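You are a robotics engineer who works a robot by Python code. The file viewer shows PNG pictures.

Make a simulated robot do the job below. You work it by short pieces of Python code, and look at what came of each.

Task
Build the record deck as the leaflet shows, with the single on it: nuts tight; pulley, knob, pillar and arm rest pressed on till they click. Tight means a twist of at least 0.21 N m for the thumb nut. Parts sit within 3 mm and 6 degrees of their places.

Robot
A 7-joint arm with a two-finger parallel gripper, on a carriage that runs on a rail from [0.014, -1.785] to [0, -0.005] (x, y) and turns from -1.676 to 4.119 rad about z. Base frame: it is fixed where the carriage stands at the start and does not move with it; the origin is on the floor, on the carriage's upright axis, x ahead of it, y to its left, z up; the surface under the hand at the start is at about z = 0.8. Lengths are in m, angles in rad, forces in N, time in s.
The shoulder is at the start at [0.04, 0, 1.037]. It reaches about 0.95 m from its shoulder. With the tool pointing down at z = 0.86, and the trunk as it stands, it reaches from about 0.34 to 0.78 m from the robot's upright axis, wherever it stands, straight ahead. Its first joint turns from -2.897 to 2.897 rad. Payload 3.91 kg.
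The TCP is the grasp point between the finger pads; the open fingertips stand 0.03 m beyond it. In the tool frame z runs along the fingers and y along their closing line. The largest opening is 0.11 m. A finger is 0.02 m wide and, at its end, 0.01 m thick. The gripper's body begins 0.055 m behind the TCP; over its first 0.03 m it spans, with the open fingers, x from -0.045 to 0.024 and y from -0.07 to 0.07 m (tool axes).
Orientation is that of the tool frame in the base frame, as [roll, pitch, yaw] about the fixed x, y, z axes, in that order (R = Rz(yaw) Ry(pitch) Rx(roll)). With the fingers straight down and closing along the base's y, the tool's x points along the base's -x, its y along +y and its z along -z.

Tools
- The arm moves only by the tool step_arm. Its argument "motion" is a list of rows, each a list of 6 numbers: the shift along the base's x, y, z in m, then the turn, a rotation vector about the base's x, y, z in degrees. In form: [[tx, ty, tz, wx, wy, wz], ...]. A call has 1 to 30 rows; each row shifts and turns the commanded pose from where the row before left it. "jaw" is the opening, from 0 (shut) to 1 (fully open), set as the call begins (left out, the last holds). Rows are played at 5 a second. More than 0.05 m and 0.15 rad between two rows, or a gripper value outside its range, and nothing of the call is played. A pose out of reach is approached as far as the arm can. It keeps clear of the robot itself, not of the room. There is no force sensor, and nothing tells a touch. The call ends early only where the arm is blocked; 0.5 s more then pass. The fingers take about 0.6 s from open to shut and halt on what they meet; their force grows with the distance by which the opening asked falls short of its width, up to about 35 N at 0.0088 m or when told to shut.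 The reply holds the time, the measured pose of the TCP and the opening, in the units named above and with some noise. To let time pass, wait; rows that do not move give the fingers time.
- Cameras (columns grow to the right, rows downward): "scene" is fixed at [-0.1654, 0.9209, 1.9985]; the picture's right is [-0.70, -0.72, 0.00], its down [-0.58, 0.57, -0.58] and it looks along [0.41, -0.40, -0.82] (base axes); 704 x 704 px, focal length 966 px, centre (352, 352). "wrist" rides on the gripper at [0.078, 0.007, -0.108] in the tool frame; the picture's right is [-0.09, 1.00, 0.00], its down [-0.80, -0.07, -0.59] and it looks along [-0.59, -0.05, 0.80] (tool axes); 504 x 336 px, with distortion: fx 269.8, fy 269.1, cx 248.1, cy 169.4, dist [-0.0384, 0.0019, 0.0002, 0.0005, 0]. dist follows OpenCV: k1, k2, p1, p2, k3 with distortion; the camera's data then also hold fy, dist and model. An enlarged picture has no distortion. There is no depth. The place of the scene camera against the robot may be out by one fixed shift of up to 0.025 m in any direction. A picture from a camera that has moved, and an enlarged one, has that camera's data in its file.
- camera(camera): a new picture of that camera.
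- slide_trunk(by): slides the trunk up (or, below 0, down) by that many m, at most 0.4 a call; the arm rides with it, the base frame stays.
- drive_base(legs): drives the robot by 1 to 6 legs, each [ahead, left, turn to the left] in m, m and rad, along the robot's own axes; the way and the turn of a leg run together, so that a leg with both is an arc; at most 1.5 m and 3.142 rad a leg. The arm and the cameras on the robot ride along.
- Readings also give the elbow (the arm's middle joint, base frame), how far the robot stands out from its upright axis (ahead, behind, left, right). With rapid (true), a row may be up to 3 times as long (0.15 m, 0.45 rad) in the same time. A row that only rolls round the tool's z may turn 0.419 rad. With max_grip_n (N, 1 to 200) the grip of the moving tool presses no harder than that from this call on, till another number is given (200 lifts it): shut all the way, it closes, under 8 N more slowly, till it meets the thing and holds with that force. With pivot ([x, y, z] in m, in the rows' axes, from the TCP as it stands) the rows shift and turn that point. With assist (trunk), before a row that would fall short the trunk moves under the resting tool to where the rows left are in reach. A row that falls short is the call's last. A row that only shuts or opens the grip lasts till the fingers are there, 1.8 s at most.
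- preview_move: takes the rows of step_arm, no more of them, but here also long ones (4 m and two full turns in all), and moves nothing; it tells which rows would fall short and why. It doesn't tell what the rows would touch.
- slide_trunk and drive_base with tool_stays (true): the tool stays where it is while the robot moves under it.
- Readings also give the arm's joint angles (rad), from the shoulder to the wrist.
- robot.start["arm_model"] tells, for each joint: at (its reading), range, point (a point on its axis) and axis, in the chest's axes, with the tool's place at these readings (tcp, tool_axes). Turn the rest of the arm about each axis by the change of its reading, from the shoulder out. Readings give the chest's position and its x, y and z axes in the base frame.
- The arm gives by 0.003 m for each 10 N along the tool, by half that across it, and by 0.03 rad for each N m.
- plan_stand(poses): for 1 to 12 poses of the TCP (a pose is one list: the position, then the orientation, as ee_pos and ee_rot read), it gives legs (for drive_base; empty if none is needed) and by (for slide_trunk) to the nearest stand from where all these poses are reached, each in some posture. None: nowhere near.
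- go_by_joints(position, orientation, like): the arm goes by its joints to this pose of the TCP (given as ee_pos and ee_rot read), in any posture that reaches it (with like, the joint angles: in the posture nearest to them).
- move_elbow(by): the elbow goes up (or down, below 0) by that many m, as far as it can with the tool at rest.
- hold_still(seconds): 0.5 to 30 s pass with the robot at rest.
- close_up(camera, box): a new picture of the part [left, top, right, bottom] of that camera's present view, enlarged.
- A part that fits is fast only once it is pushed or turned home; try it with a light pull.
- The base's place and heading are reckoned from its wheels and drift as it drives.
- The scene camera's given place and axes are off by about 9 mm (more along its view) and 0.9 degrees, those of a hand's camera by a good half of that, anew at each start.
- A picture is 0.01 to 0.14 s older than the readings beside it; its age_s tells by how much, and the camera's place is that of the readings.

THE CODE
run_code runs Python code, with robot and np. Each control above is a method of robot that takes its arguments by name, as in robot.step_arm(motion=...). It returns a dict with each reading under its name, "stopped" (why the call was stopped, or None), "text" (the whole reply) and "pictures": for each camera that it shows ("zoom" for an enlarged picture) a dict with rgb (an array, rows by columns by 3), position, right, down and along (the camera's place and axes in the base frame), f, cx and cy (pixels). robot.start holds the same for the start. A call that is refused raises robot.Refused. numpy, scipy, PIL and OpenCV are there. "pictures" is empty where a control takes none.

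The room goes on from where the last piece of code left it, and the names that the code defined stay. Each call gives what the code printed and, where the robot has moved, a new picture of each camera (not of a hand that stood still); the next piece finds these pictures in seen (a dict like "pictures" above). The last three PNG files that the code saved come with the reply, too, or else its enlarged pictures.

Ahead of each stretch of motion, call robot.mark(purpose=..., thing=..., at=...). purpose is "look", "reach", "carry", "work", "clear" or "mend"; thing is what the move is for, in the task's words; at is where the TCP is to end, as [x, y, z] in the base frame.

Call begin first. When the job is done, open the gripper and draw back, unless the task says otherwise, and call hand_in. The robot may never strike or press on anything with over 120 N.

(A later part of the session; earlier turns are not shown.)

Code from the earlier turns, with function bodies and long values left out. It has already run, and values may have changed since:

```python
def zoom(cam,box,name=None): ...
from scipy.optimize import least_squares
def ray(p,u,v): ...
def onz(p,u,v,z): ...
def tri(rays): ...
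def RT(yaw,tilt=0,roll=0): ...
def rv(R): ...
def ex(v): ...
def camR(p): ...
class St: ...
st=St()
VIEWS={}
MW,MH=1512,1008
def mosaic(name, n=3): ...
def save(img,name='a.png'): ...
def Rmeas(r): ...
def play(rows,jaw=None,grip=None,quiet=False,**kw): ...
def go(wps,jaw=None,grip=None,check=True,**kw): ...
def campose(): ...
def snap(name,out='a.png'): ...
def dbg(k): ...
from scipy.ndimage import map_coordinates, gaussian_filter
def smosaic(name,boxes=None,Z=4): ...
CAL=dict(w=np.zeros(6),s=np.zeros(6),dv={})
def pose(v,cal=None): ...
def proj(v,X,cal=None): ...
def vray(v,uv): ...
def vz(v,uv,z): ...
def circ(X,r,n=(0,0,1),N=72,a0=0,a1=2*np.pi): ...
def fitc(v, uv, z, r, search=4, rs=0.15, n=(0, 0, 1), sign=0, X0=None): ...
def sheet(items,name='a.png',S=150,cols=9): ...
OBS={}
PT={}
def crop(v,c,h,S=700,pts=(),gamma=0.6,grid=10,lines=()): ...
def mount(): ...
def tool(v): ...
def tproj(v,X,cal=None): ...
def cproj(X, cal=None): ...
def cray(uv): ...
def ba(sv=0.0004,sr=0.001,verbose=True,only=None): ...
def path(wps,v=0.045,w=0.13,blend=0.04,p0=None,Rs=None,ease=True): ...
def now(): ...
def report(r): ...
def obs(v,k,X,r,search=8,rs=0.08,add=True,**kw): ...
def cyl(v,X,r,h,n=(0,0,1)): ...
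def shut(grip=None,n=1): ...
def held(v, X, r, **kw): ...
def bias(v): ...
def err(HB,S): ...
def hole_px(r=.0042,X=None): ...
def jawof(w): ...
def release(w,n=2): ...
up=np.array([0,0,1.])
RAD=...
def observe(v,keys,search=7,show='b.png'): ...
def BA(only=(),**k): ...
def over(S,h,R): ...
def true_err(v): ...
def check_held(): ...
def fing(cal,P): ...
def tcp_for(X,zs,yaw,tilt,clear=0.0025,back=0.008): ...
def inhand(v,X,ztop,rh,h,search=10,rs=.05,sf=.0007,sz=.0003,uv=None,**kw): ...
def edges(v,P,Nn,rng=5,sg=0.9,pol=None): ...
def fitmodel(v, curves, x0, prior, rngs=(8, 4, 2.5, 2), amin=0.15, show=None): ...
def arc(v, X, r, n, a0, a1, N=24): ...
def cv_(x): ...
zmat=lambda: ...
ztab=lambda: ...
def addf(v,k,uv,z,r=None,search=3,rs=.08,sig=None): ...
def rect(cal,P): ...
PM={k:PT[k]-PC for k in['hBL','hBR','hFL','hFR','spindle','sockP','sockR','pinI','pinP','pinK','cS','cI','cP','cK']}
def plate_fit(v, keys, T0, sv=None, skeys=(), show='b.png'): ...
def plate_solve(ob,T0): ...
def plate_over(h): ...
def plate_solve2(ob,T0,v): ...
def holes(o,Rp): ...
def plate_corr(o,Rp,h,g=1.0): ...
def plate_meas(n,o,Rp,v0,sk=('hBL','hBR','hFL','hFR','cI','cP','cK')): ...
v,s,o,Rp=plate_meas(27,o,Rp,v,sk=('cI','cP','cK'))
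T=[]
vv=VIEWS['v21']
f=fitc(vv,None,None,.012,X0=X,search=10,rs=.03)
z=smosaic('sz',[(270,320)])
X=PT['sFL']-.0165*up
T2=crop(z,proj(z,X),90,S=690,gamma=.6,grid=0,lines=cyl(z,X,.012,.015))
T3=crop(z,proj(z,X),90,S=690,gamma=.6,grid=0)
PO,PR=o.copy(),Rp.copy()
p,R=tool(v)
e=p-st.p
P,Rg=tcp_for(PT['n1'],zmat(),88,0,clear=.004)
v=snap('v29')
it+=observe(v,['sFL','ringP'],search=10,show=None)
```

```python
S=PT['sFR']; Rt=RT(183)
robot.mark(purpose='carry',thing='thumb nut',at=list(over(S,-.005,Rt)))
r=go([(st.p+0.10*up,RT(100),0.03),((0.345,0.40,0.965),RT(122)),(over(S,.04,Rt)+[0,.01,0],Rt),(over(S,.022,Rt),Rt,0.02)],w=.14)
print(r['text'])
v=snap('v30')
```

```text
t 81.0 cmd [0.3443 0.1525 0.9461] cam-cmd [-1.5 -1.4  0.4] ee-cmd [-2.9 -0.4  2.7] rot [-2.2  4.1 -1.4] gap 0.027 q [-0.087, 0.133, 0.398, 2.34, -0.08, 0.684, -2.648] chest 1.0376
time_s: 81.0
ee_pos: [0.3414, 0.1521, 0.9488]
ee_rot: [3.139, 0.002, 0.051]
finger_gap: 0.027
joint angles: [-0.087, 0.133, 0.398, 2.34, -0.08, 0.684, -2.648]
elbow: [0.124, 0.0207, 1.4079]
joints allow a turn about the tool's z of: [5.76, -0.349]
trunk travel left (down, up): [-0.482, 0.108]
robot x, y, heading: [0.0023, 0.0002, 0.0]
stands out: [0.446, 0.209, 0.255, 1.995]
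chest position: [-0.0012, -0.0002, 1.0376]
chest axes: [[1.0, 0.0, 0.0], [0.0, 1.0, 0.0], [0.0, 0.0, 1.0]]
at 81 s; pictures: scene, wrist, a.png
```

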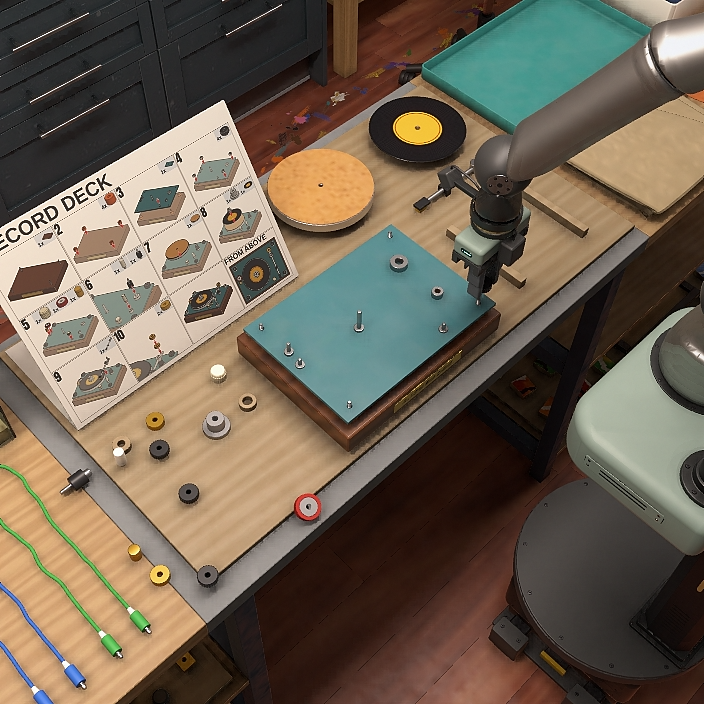

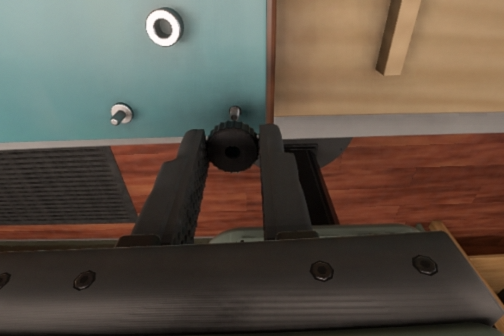

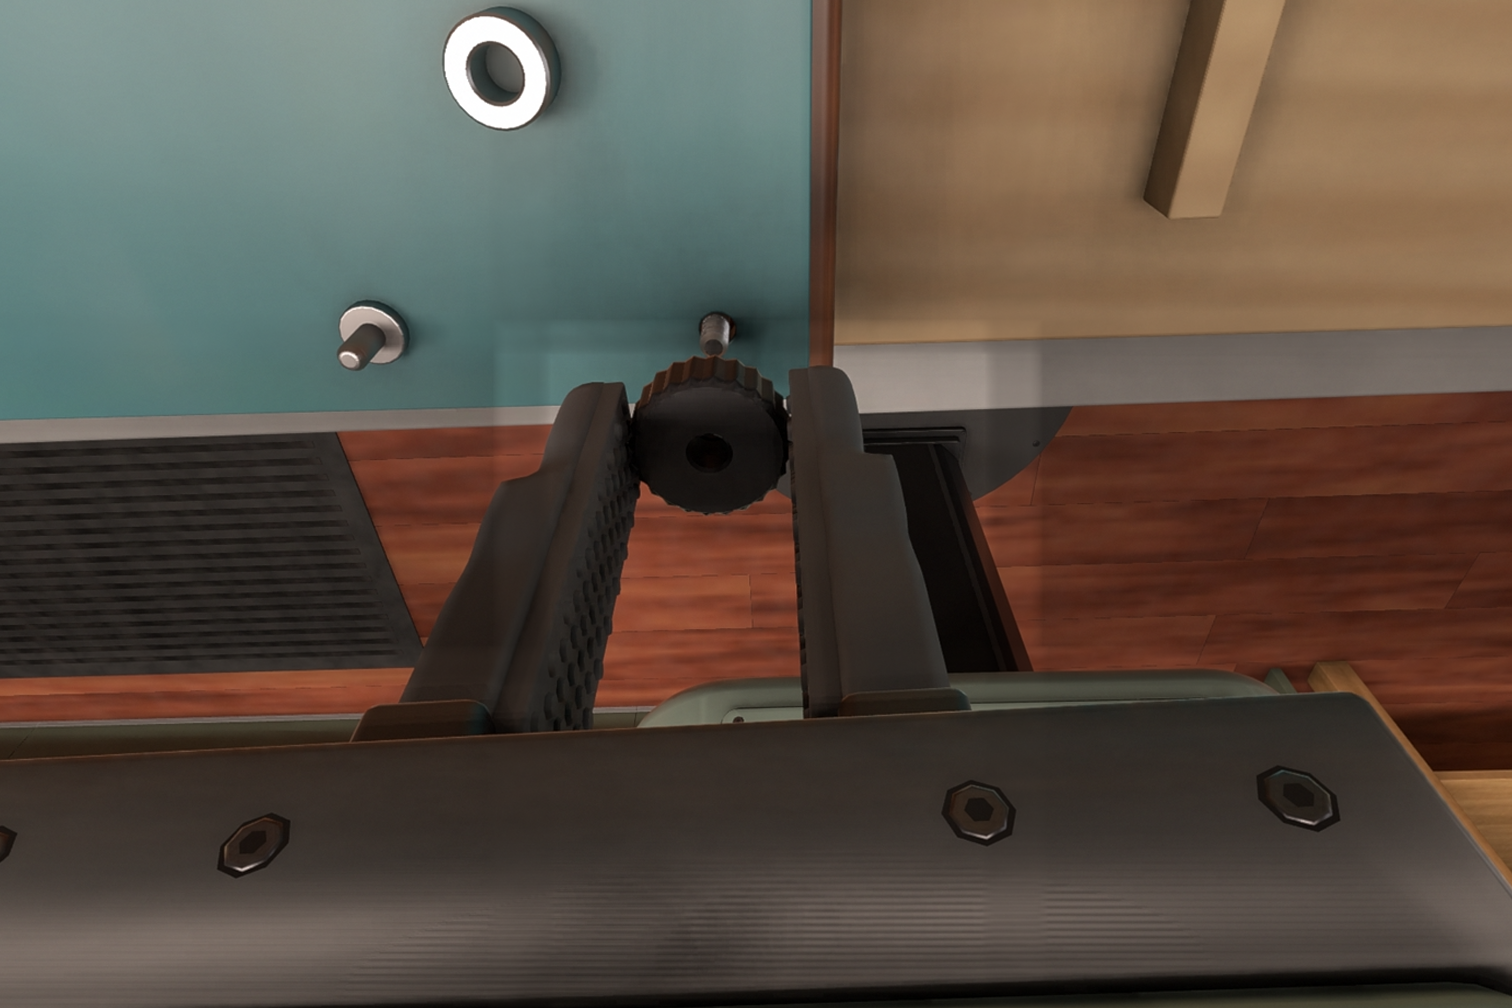

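```python
s30=smosaic('s30',[(x,y) for y in(180,320) for x in(220,370)])
it=observe(v,['sFR','DsockR','DcK','DpinK'],search=10,show=None)
it+=observe(s30,['DsockR','DsockP','DcK','DcI','DcP','DcS','DpinI','DpinP','Dspindle','sFL','sBL','sBR'],search=2,show=None)
sheet(it,'b.png',cols=8)
def deck(cal,P):
    # features of the seated plate keep the model's shape
    ks=[k for k in PM if 'D'+k in P]
    if len(ks)<2: return np.zeros(0)
    A=np.array([PM[k] for k in ks]); B=np.array([P['D'+k] for k in ks]); a=A-A.mean(0); b=B-B.mean(0)
    th=(a[:,0]*b[:,1]-a[:,1]*b[:,0]).sum()/(a[:,:2]*b[:,:2]).sum()
    r=(b-a@ex([0,0,th]).T).ravel()/.0003
    return np.r_[r,((B-A).mean(0)[2]-(P['sFR'][2]-.010))/.0003]
EXTRA=[fing,rect,deck]
for k in['DsockP','DcI','DcP','DcS','DpinI','DpinP','Dspindle']: OBS[('s27',k)]=dict(OBS[('s30',k)],view='s27',sig=3.)
BA(['sFR','DsockR','DcK','DcS','DcI','DcP','DsockP']); e=true_err(v); print(st.ztip)
```

```text
cost 41.82257559405521 n 280
w [ 8.0548 -3.0945 11.2623  5.2324  0.4491 -5.4249] sd [0.1936 0.579  0.6469 1.0375 0.8356 0.7529]
s [ -1.5984   4.7121   3.3932  13.4888   7.2216 -12.3767]
v2 bad [('sBL', 2.3)]
DcI [0.4681 0.4164 0.8863] sd [0.4 0.3 0.9] r [6.5 6.5]
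DcK [0.3461 0.226  0.884 ] sd [0.3 0.3 0.9] r [6.56 6.93]
DcP [0.4415 0.4195 0.8842] sd [0.4 0.3 0.9] r [6.59 6.59]
DcS [0.4309 0.3141 0.8853] sd [0.3 0.3 0.9] r [7.13 7.13]
DsockP [0.4761 0.1855 0.8911] sd [0.3 0.3 0.9] r [13.71 13.71]
DsockR [0.3959 0.186  0.8921] sd [0.3 0.3 0.9] r [8.37 8.34]
sFR [0.3443 0.1525 0.8914] sd [0.3 0.2 0.8] r [2.04 1.94 1.97 1.95 1.9 ]
true-cmd mm [-1.38 -0.99  1.03]
0.027318984661303405
at 81 s; pictures: b.png
```

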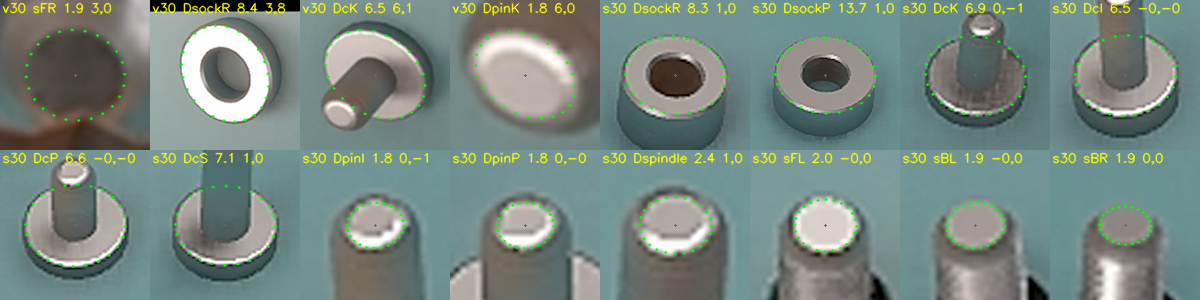

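```python
def resect(v,keys,search=10,show='b.png',sig={}):
    it=[];ob=[]
    for k in keys:
        uv=proj(v,PT[k])
        if not(15<uv[0]<MW-15 and 15<uv[1]<745-uv[0]*.05): continue
        f=fitc(v,None,None,RAD[k],X0=PT[k],search=search,rs=.04 if RAD[k]>.006 else .08); it.append((f"{v['name']} {k} %.0f,%.0f"%tuple(f['uv']-uv),f)); ob.append((PT[k],f['uv'],sig.get(k,.8)))
    def res(x):
        cal=dict(w=CAL['w'],s=CAL['s'],dv={v['name']:x})
        return np.r_[np.concatenate([(proj(v,X,cal)-uv)/sg for X,uv,sg in ob]),x[:3]/.0006,x[3:]/.0012]
    s=least_squares(res,np.zeros(6),x_scale=1e-3,loss='cauchy',f_scale=1.5); CAL['dv'][v['name']]=s.x
    print('resect',np.round(s.x*1e3,2),'res',np.round(s.fun[:-6],1))
    if show and it: sheet(it,show)
    return it
def offset(v,S):
    p,R=tool(v); d=p+R@st.HB-S; print('part - target mm',np.round(d*1e3,2)); return d
S=PT['sFR']
r=go([(over(S,.002,Rt)-0.7*e,Rt)],v=.008)
v=snap('v31'); resect(v,['DsockR','DcK','DpinK']); d=offset(v,S)
```

```text
t 82.3 cmd [0.3452 0.1531 0.9254] cam-cmd [-1.4 -1.9 -0.2] ee-cmd [-1.  -1.3  1.1] rot [-2.1  4.8 -2.9] gap 0.027 q [-0.103, 0.188, 0.389, 2.356, -0.122, 0.618, -2.606] chest 1.0376
resect [ 0.5   1.11  0.22  0.3  -0.03 -0.43] res [ 0.2 -0.   0.2  0.6 -0.9 -0.7]
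part - target mm [-0.06 -0.05  1.32]
at 82 s; pictures: scene, wrist, a.png, b.png
```

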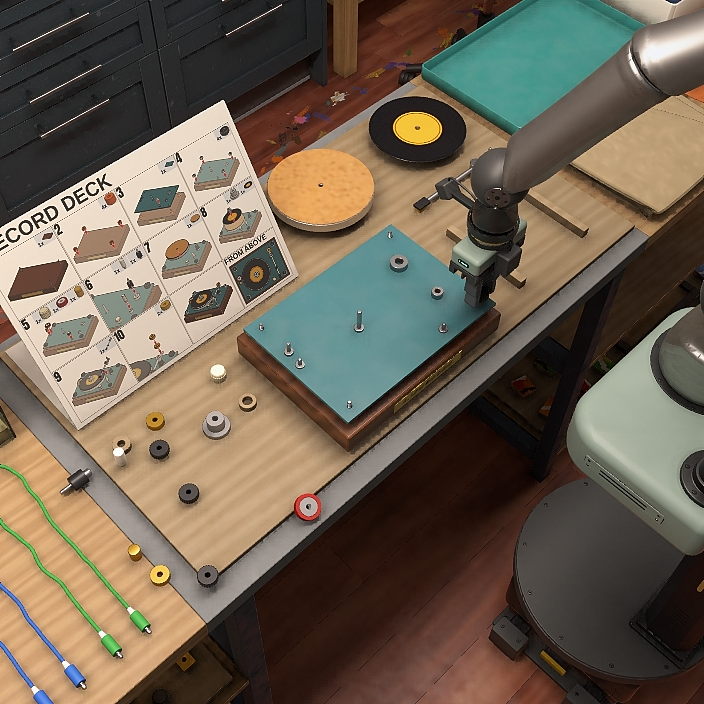

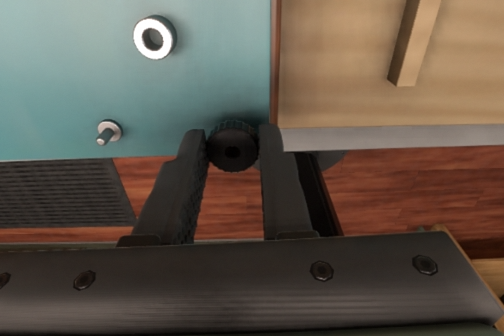

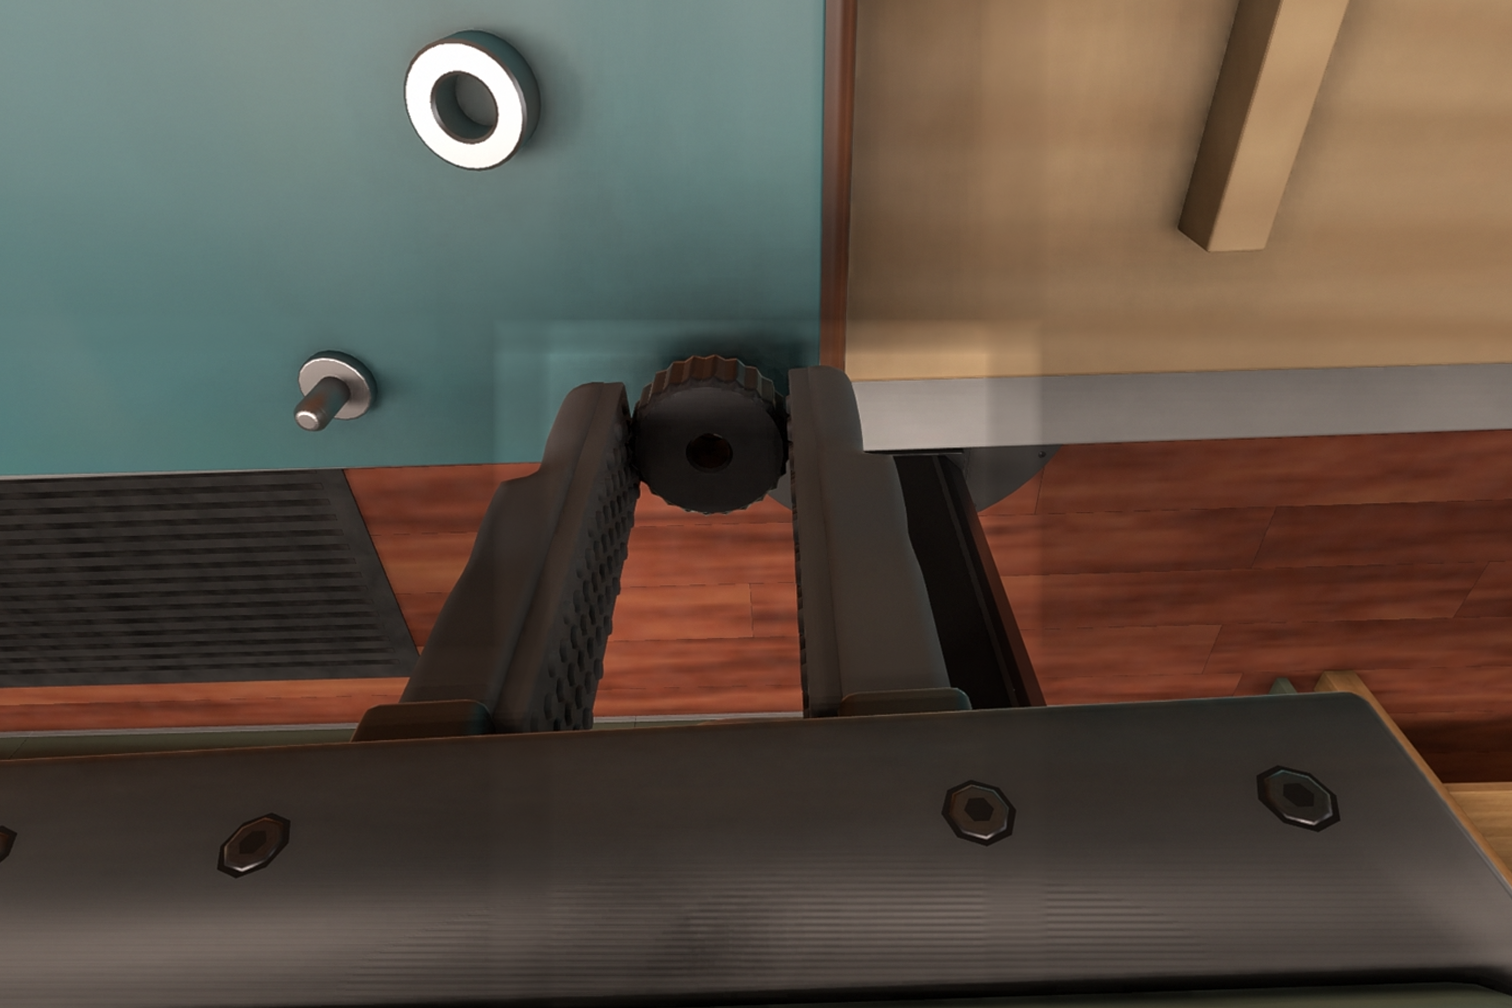

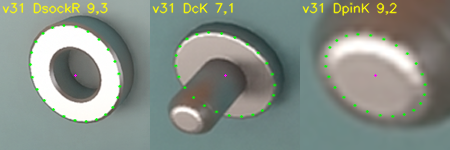

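```python
robot.mark(purpose='work',thing='thumb nut',at=list(over(S,-.010,Rt)))
r=go([(st.p+[0,0,-.007],Rt)],v=.002)
v=snap('v32'); resect(v,['DsockR','DcK','DpinK']); d=offset(v,S)
```

```text
t 83.9 cmd [0.3452 0.1531 0.9184] cam-cmd [ 0.2 -1.   1. ] ee-cmd [-1.4 -0.2  2.1] rot [-3.6  6.9 -2.9] gap 0.027 q [-0.108, 0.209, 0.384, 2.356, -0.138, 0.604, -2.592] chest 1.0376
resect [-0.27  0.53 -0.23  0.03  0.06 -0.33] res [ 0.   0.5  0.4  0.2 -0.7 -1.5]
part - target mm [ 0.66  0.13 -4.97]
at 84 s; pictures: scene, wrist, a.png, b.png
```

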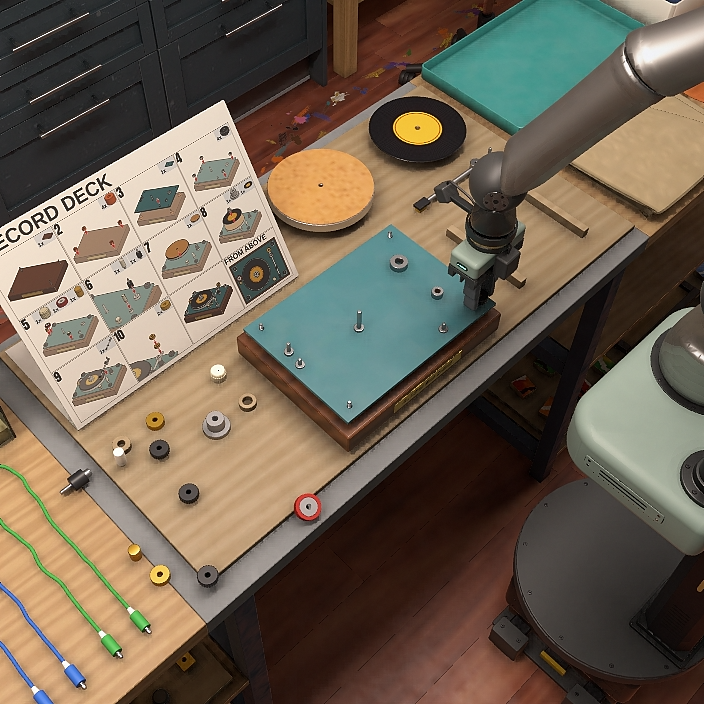

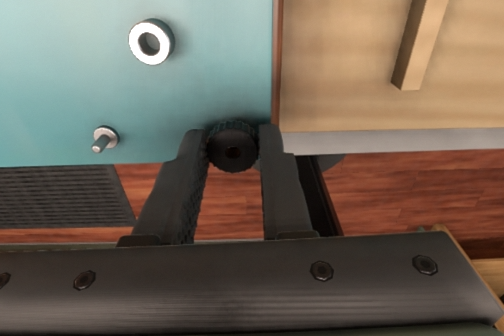

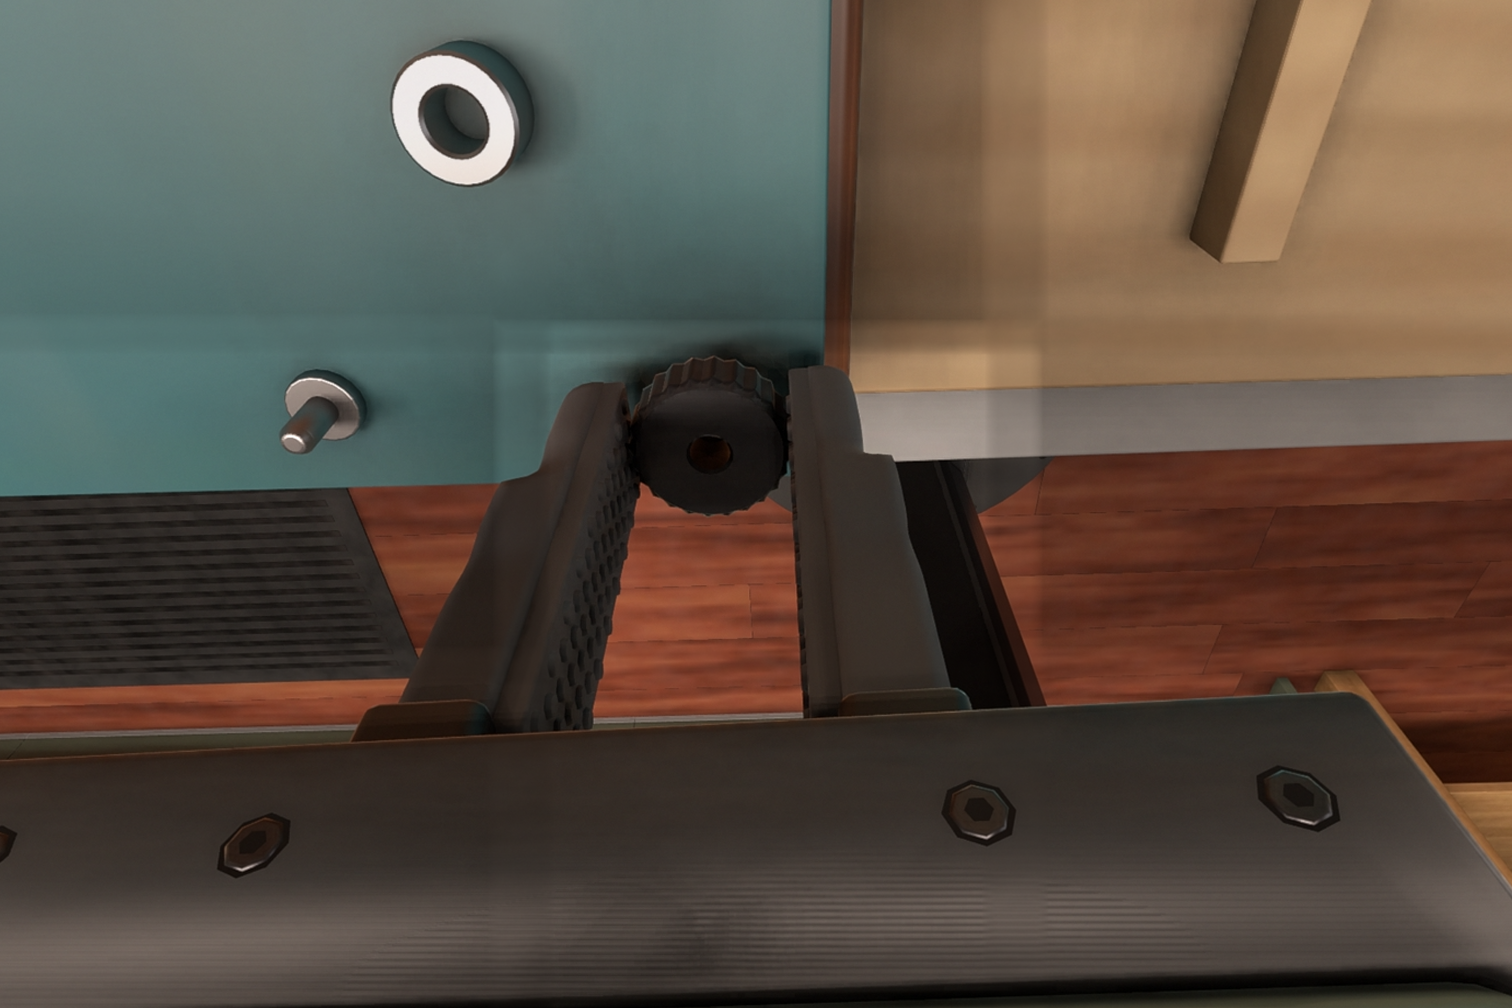

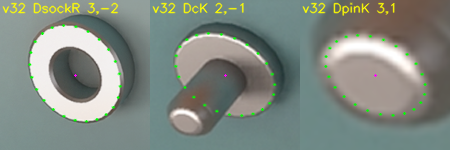

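```python
def roll(deg,step=22.,jaw=None,grip=None,ease=True,quiet=False):
    # turn about the tool's own axis; positive = clockwise seen from above
    n=max(1,int(np.ceil(abs(deg)/step+(0.9 if ease else 0)))); w=np.ones(n)
    if ease and n>2: w[0]=.6; w[-1]=.5
    z=st.R[:,2]; rows=[[0,0,0]+[float(x) for x in z*deg*a/w.sum()] for a in w]
    return play(rows,jaw=jaw,grip=grip,quiet=quiet)
r=play([[0,0,-.001,0,0,8*-1]],quiet=True)
r=roll(150,step=18)
v=snap('v33'); print(rv(st.mR@st.R.T))
```

```text
t 86.8 cmd [0.3452 0.1531 0.9174] cam-cmd [-1.5 -1.1  1.4] ee-cmd [-1.8  0.4 -0. ] rot [-2.7  0.2 -7. ] gap 0.0271 q [-0.567, 0.197, -0.108, 2.363, 0.035, 0.585, 0.002] chest 1.0367
[-0.0027  0.0002 -0.007 ]
at 87 s; pictures: scene, wrist, a.png
```

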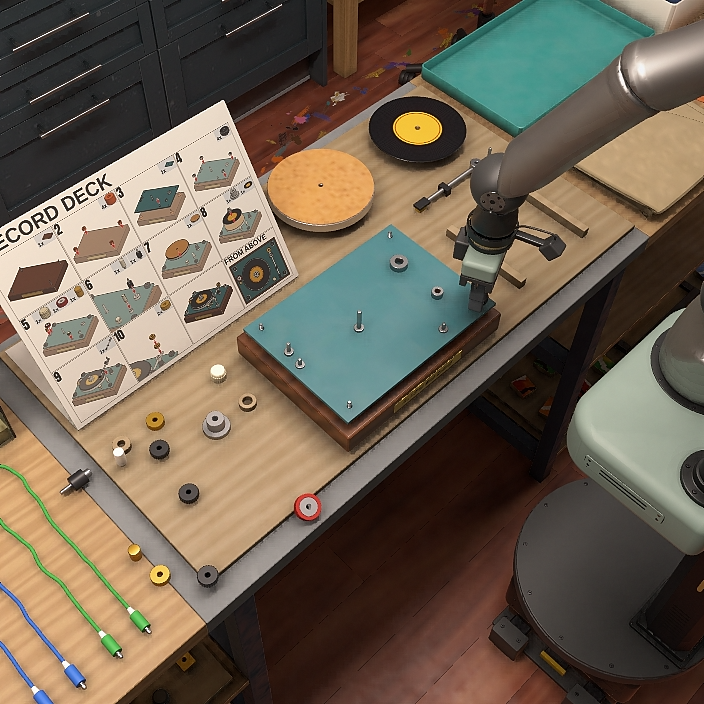

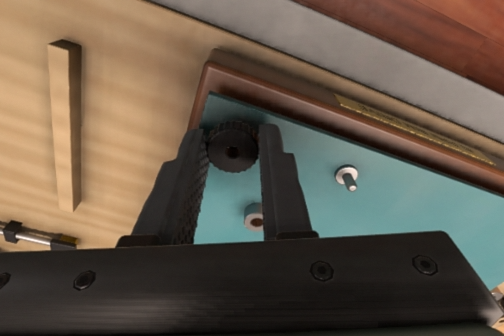

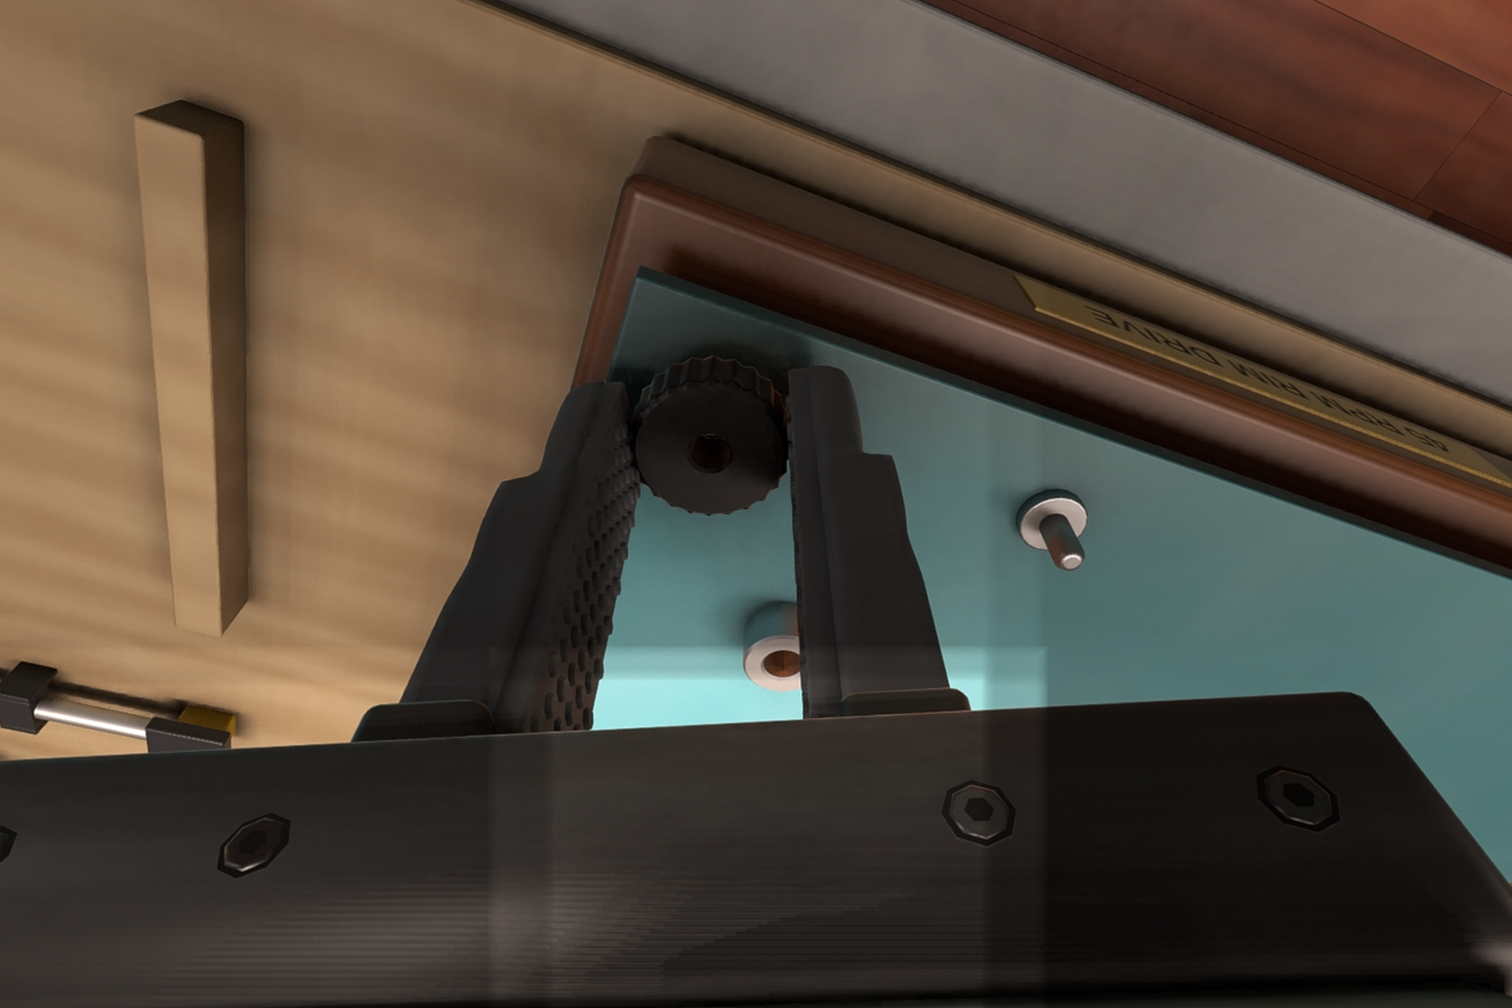

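```python
def nutstate(v,S,keys,z0=None,show=None):
    it=resect(v,keys,show=None) if keys else []
    p,R=tool(v); X=p+R@st.H if z0 is None else np.array([S[0],S[1],z0])
    f=fitc(v,None,None,.0039,X0=X,search=6,rs=.05); it.append(('hole',f))
    o,d=vray(v,f['uv']); Y,er=tri([(o,d),(S,up)])
    Yh=vz(v,f['uv'],X[2])
    # knurl phase on the near side wall, in the tool's frame
    t=np.radians(np.linspace(-55,55,221)); a=R[:,0]-R[2,0]*up; a/=np.linalg.norm(a); b=np.cross(up,a); pr=0
    g=np.sqrt(v['rgb'].astype(np.float32).sum(-1)+4)
    for dz in np.linspace(.002,.007,6):
        Q=proj(v,Yh-dz*up+.0133*(np.outer(np.cos(t),a)+np.outer(np.sin(t),b))); pr=pr+map_coordinates(g,[Q[:,1],Q[:,0]],order=1)
    # silhouette of the teeth on the far side
    t2=np.radians(np.linspace(130,230,201)); Q=[proj(v,Yh-.0007*up+rr*(np.outer(np.cos(t2),a)+np.outer(np.sin(t2),b))) for rr in(.0130,.0133,.0136)]
    p2=sum(map_coordinates(g,[q[:,1],q[:,0]],order=1) for q in Q)
    def ph(pr,t):
        pr=pr-gaussian_filter(pr,20); c=(pr*np.hanning(len(t))*np.exp(-24j*t)).sum(); return round(float(np.degrees(np.angle(c))/-24),1),round(float(abs(c)),0)
    print(v['name'],'hole px',f['uv'],'bottom vs tip: by axis %.2f (miss %.2f), by hand %.2f'%((Y[2]-.015-S[2])*1e3,er[0]*2e3,(X[2]-.015-S[2])*1e3),'knurl',ph(pr,t),ph(p2,t2),'lat',np.round((Yh-S)[:2]*1e3,2))
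    if show: sheet(it,show)
    return Y[2]-.015-S[2]
for n in('v31','v32'): nutstate(VIEWS[n],S,['DsockR','DcK','DpinK'])
nutstate(v,S,['DcK','DpinK'],show='b.png')
save(np.hstack([crop(VIEWS[n],(710,440),95,S=460,gamma=.45,grid=0) for n in('v31','v32','v33')]),'a.png')
```

```text
resect [ 0.5   1.11  0.21  0.3  -0.04 -0.42] res [ 0.2 -0.   0.3  0.6 -0.9 -0.7]
v31 hole px [708.8482 453.6934] bottom vs tip: by axis 1.59 (miss 0.00), by hand 1.31 knurl (-2.6, 209.0) (-1.5, 177.0) lat [-0.18  0.03]
resect [-0.28  0.54 -0.26  0.02  0.05 -0.36] res [ 0.1  0.6  0.4  0.2 -0.7 -1.4]
v32 hole px [708.7566 455.2136] bottom vs tip: by axis -5.34 (miss 0.32), by hand -4.99 knurl (-2.4, 204.0) (-0.2, 266.0) lat [0.27 0.28]
resect [-0.15 -0.12 -0.15 -0.1   0.16  0.02] res [ 0.2 -0.4 -0.3  0.3]
v33 hole px [709.1099 454.4773] bottom vs tip: by axis -6.53 (miss 0.61), by hand -5.52 knurl (-1.3, 249.0) (0.2, 214.0) lat [-0.49 -0.74]
at 87 s; pictures: b.png, a.png
```

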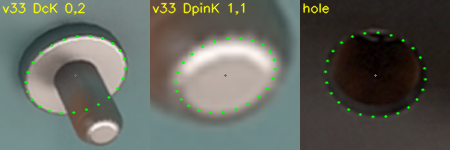

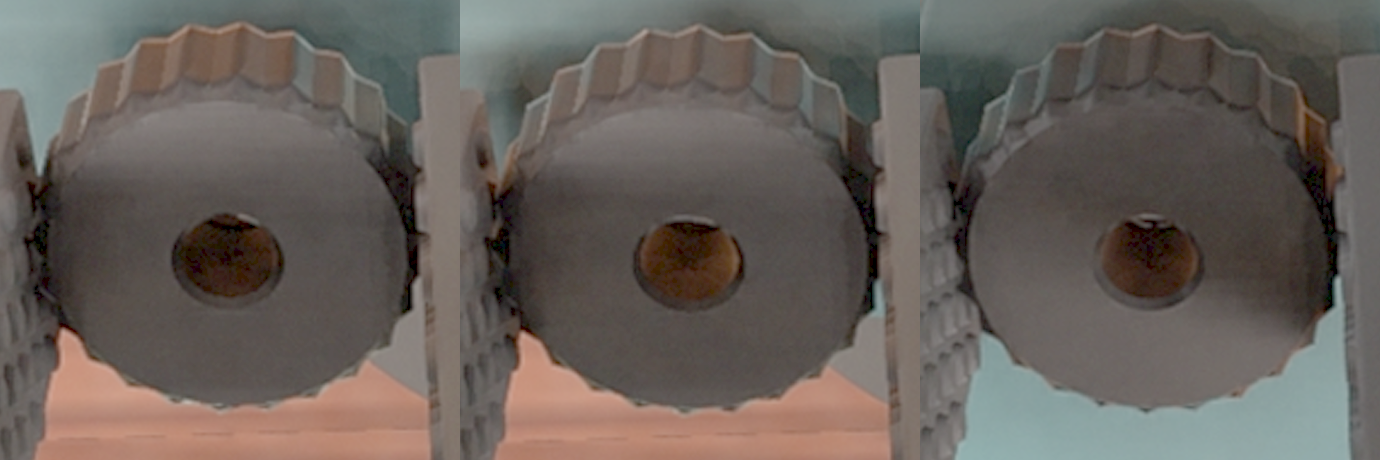

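```python
def screw(deg,feed,step=20.,grip=None,nf=2,quiet=False):
    # clockwise stroke; the feed rides on a few short rows
    z=st.R[:,2]; rows=[]; rest=deg-8.*nf; per=rest/nf
    for i in range(nf):
        rows.append([0,0,-feed/nf]+[float(x) for x in z*8.])
        n=int(np.ceil(per/step+(.4 if i==nf-1 else 0))); w=np.ones(n)
        if i==nf-1 and n>1: w[-1]=.55
        rows+=[[0,0,0]+[float(x) for x in z*per*a/w.sum()] for a in w]
    return play(rows,grip=grip,quiet=quiet)
r=screw(160,.002); print(r['text'].split('\n')[6])
v=snap('v34')
```

```text
t 89.1 cmd [0.3452 0.1531 0.9154] cam-cmd [-0.8 -1.3  3.1] ee-cmd [-1.6  0.4  1.6] rot [ 0.1  2.1 -1.1] gap 0.0271 q [-0.99, 0.23, -0.567, 2.363, 0.223, 0.597, 2.604] chest 1.0367
joints allow a turn about the tool's z of: [1.222, -6.283]
at 89 s; pictures: scene, wrist, a.png
```

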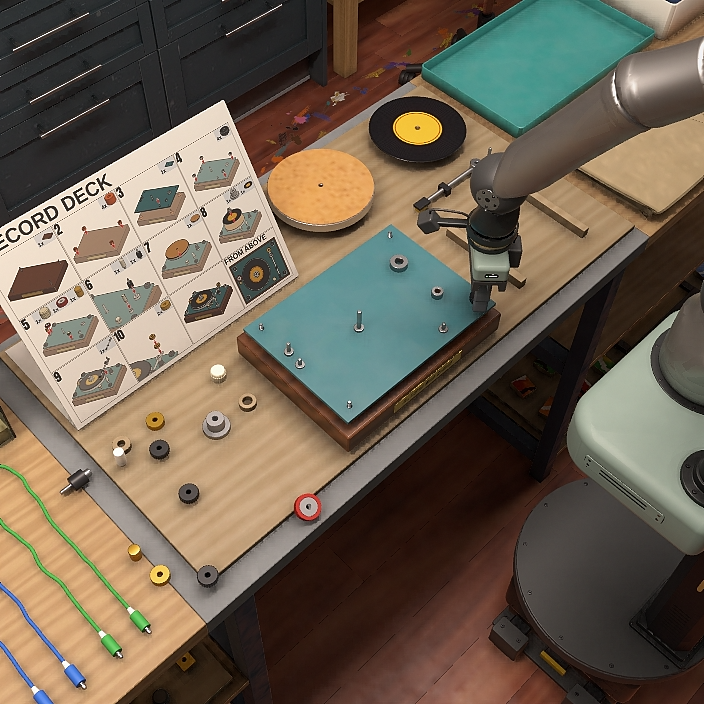

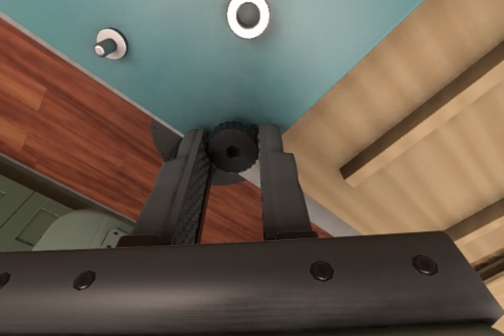

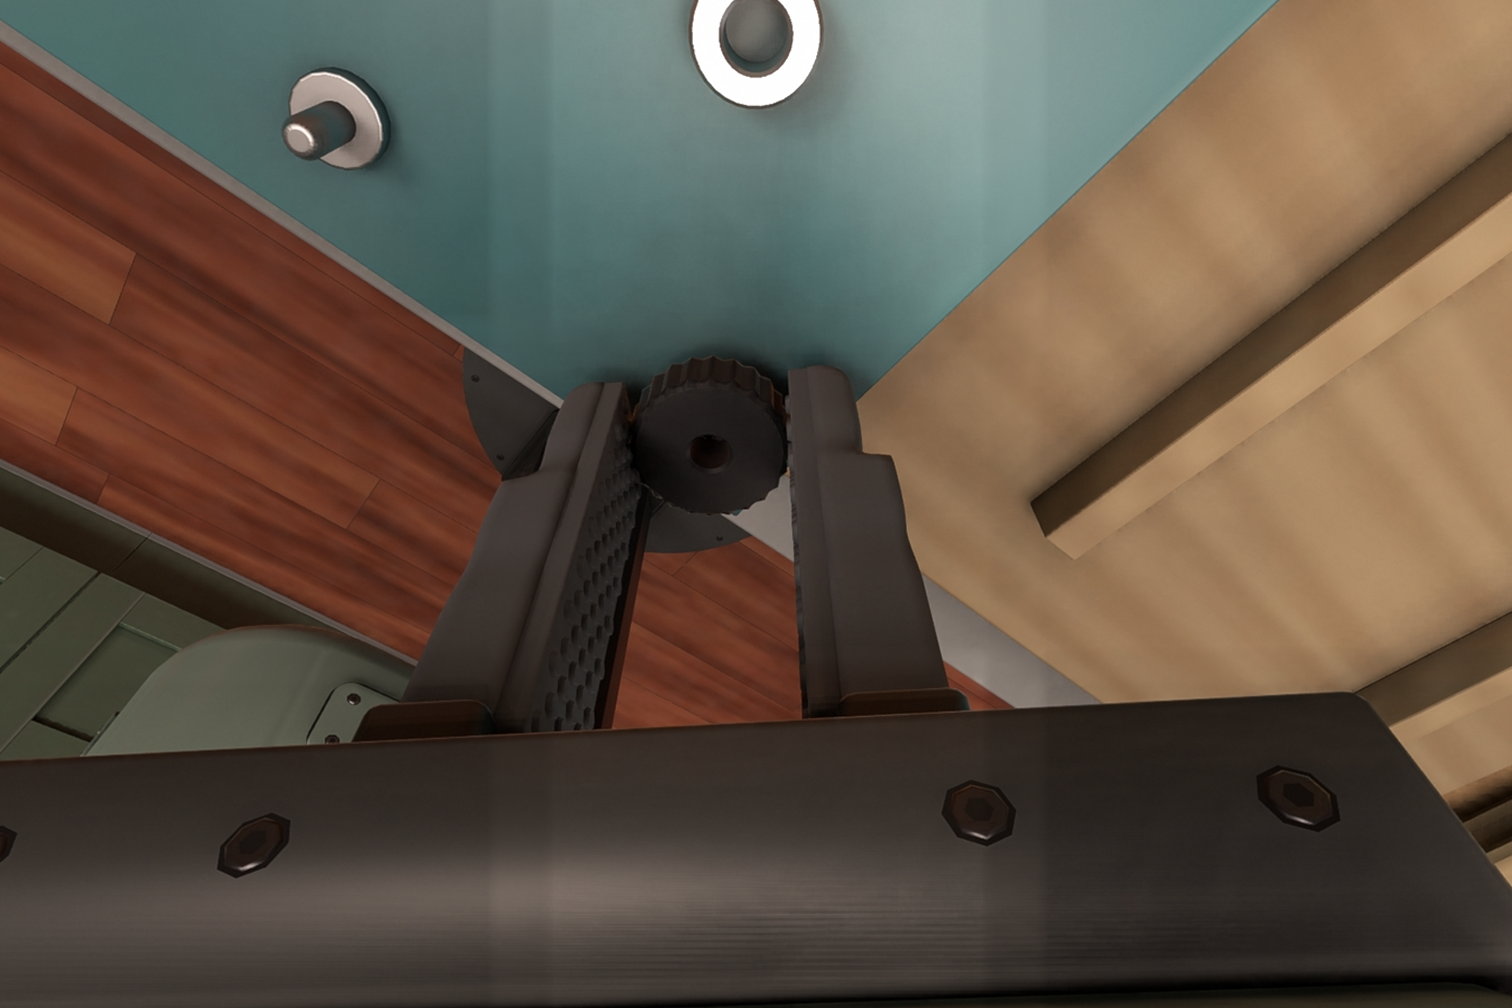

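```python
nutstate(v,S,['DcK','DpinK','DsockR'],show='b.png')
z=smosaic('sz',[(400,220)])
save(np.hstack([crop(VIEWS[n],(710,440),95,S=460,gamma=.45,grid=0) for n in('v33','v34')]+[crop(z,proj(z,S),80,S=460,gamma=.5,grid=0)]),'a.png')
```

```text
resect [ 0.15  0.81 -1.2   0.15 -0.06  0.32] res [-0.1  1.1  0.4 -0.5 -0.3 -0.4]
v34 hole px [709.5753 451.246 ] bottom vs tip: by axis -7.77 (miss 0.01), by hand -6.86 knurl (-1.3, 211.0) (-1.1, 62.0) lat [0.48 0.33]
at 89 s; pictures: b.png, a.png
```

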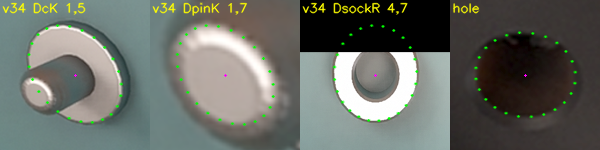

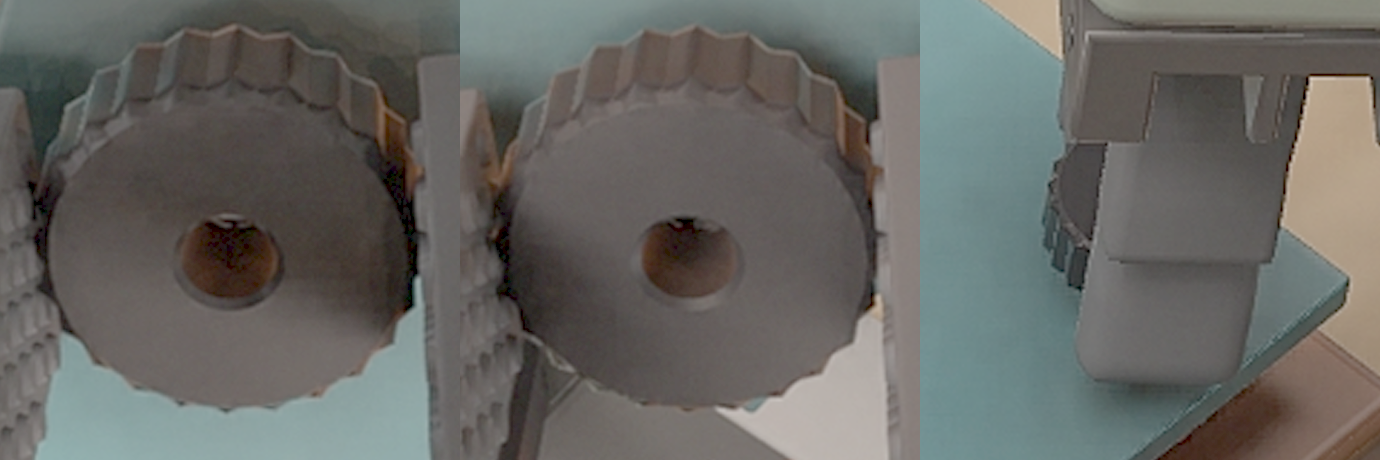

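```python
Z6=[0,0,0,0,0,0]
def rollrows(deg,step=23.5):
    n=max(1,int(np.ceil(abs(deg)/step+0.8))); w=np.ones(n)
    if n>2: w[0]=.65; w[-1]=.55
    z=st.R[:,2]; return [[0,0,0]+[float(x) for x in z*deg*a/w.sum()] for a in w]
def rewind(deg,quiet=False): return play([Z6]+rollrows(-deg),jaw=jawof(.037),quiet=quiet)
r=rewind(325)
v=snap('v35',None)
resect(v,['DsockR','DcK','DpinK'],show=None)
f=fitc(v,None,None,.0125,X0=S+up*.008,search=10,rs=.03); print(tri([vray(v,f['uv']),(S,up)]),S, tool(v)[0])
sheet([('top',f)],'b.png',S=300)
r=shut(16)
r=screw(320,.002)
v=snap('v36')
def nutstate(v,S,keys,z0=None,show=None):
    it=resect(v,keys,show=None) if keys else []
    p,R=tool(v); X=p+R@st.H if z0 is None else np.array([S[0],S[1],z0])
    f=fitc(v,None,None,.0125,X0=X,search=10,rs=.02); it.append(('top',f))
    o,d=vray(v,f['uv']); Y,er=tri([(o,d),(S,up)]); Yh=vz(v,f['uv'],Y[2])
    t=np.radians(np.linspace(-55,55,221)); a=R[:,0]-R[2,0]*up; a/=np.linalg.norm(a); b=np.cross(up,a); pr=0
    g=np.sqrt(v['rgb'].astype(np.float32).sum(-1)+4)
    for dz in np.linspace(.002,.007,6):
        Q=proj(v,Yh-dz*up+.0133*(np.outer(np.cos(t),a)+np.outer(np.sin(t),b))); pr=pr+map_coordinates(g,[Q[:,1],Q[:,0]],order=1)
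    pr=pr-gaussian_filter(pr,20); c=(pr*np.hanning(len(t))*np.exp(-24j*t)).sum()
    print(v['name'],'top px',f['uv'],'bottom vs tip %.2f (miss %.2f)'%((Y[2]-.015-S[2])*1e3,er[0]*2e3),'hand z %.4f cmd %.4f'%(p[2],v['cmd_p'][2]),'knurl %.1f %.0f'%(np.degrees(np.angle(c))/-24,abs(c)))
    if show: sheet(it,show)
    return Y[2]-.015-S[2]
for n in('v32','v34','v35','v36'): nutstate(VIEWS[n],S,['DcK','DpinK','DsockR'])
```

```text
t 93.1 cmd [0.3452 0.1531 0.9154] cam-cmd [-1.4 -0.7  1.4] ee-cmd [-1.1  0.2  2.2] rot [-2.9 -1.5  1.7] gap 0.0368 q [-0.07, 0.215, 0.431, 2.365, -0.168, 0.586, -2.686] chest 1.0362
resect [ 0.67  0.68 -0.24  0.09 -0.23 -0.64] res [ 0.2  0.3  0.3  0.2 -0.8 -1.4]
(array([0.3443, 0.1525, 0.8994]), [np.float64(1.717705886871624e-05), np.float64(1.7177058868635595e-05)]) [0.3443 0.1525 0.8914] [0.3445 0.1531 0.9165]
t 94.2 cmd [0.3452 0.1531 0.9154] cam-cmd [-1.2 -1.3  1.4] ee-cmd [-0.9 -0.3  2.2] rot [-3.7 -1.1  2.1] gap 0.0266 q [-0.07, 0.215, 0.431, 2.365, -0.169, 0.588, -2.688] chest 1.0362
t 98.2 cmd [0.3452 0.1531 0.9134] cam-cmd [-0.6 -0.7  1.8] ee-cmd [-1.4 -0.6  3.1] rot [ 2.8  2.8 -0.4] gap 0.0266 q [-1.012, 0.237, -0.597, 2.365, 0.244, 0.593, 2.494] chest 1.0362
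resect [-0.27  0.54 -0.24  0.03  0.06 -0.33] res [ 0.4  0.2 -0.7 -1.5  0.   0.5]
v32 top px [709.5671 454.6625] bottom vs tip -5.52 (miss 0.18) hand z 0.9192 cmd 0.9184 knurl -1.5 206
resect [ 0.16  0.82 -1.21  0.16 -0.06  0.43] res [-0.1  1.2  0.4 -0.4 -0.4 -0.6]
v34 top px [711.4561 451.7993] bottom vs tip -7.69 (miss 0.32) hand z 0.9173 cmd 0.9154 knurl 0.7 193
resect [ 0.66  0.68 -0.25  0.08 -0.24 -0.63] res [ 0.3  0.2 -0.8 -1.4  0.2  0.3]
v35 top px [712.8719 456.0627] bottom vs tip -7.10 (miss 0.03) hand z 0.9165 cmd 0.9154 knurl 3.9 216
resect [0.01 0.19 0.14 0.1  0.15 0.47] res [-0.2  1.1  0.1 -0.2  0.  -0.6]
v36 top px [708.9895 454.2997] bottom vs tip -8.73 (miss 0.07) hand z 0.9154 cmd 0.9134 knurl 3.9 203
at 98 s; pictures: scene, wrist, b.png, a.png
```

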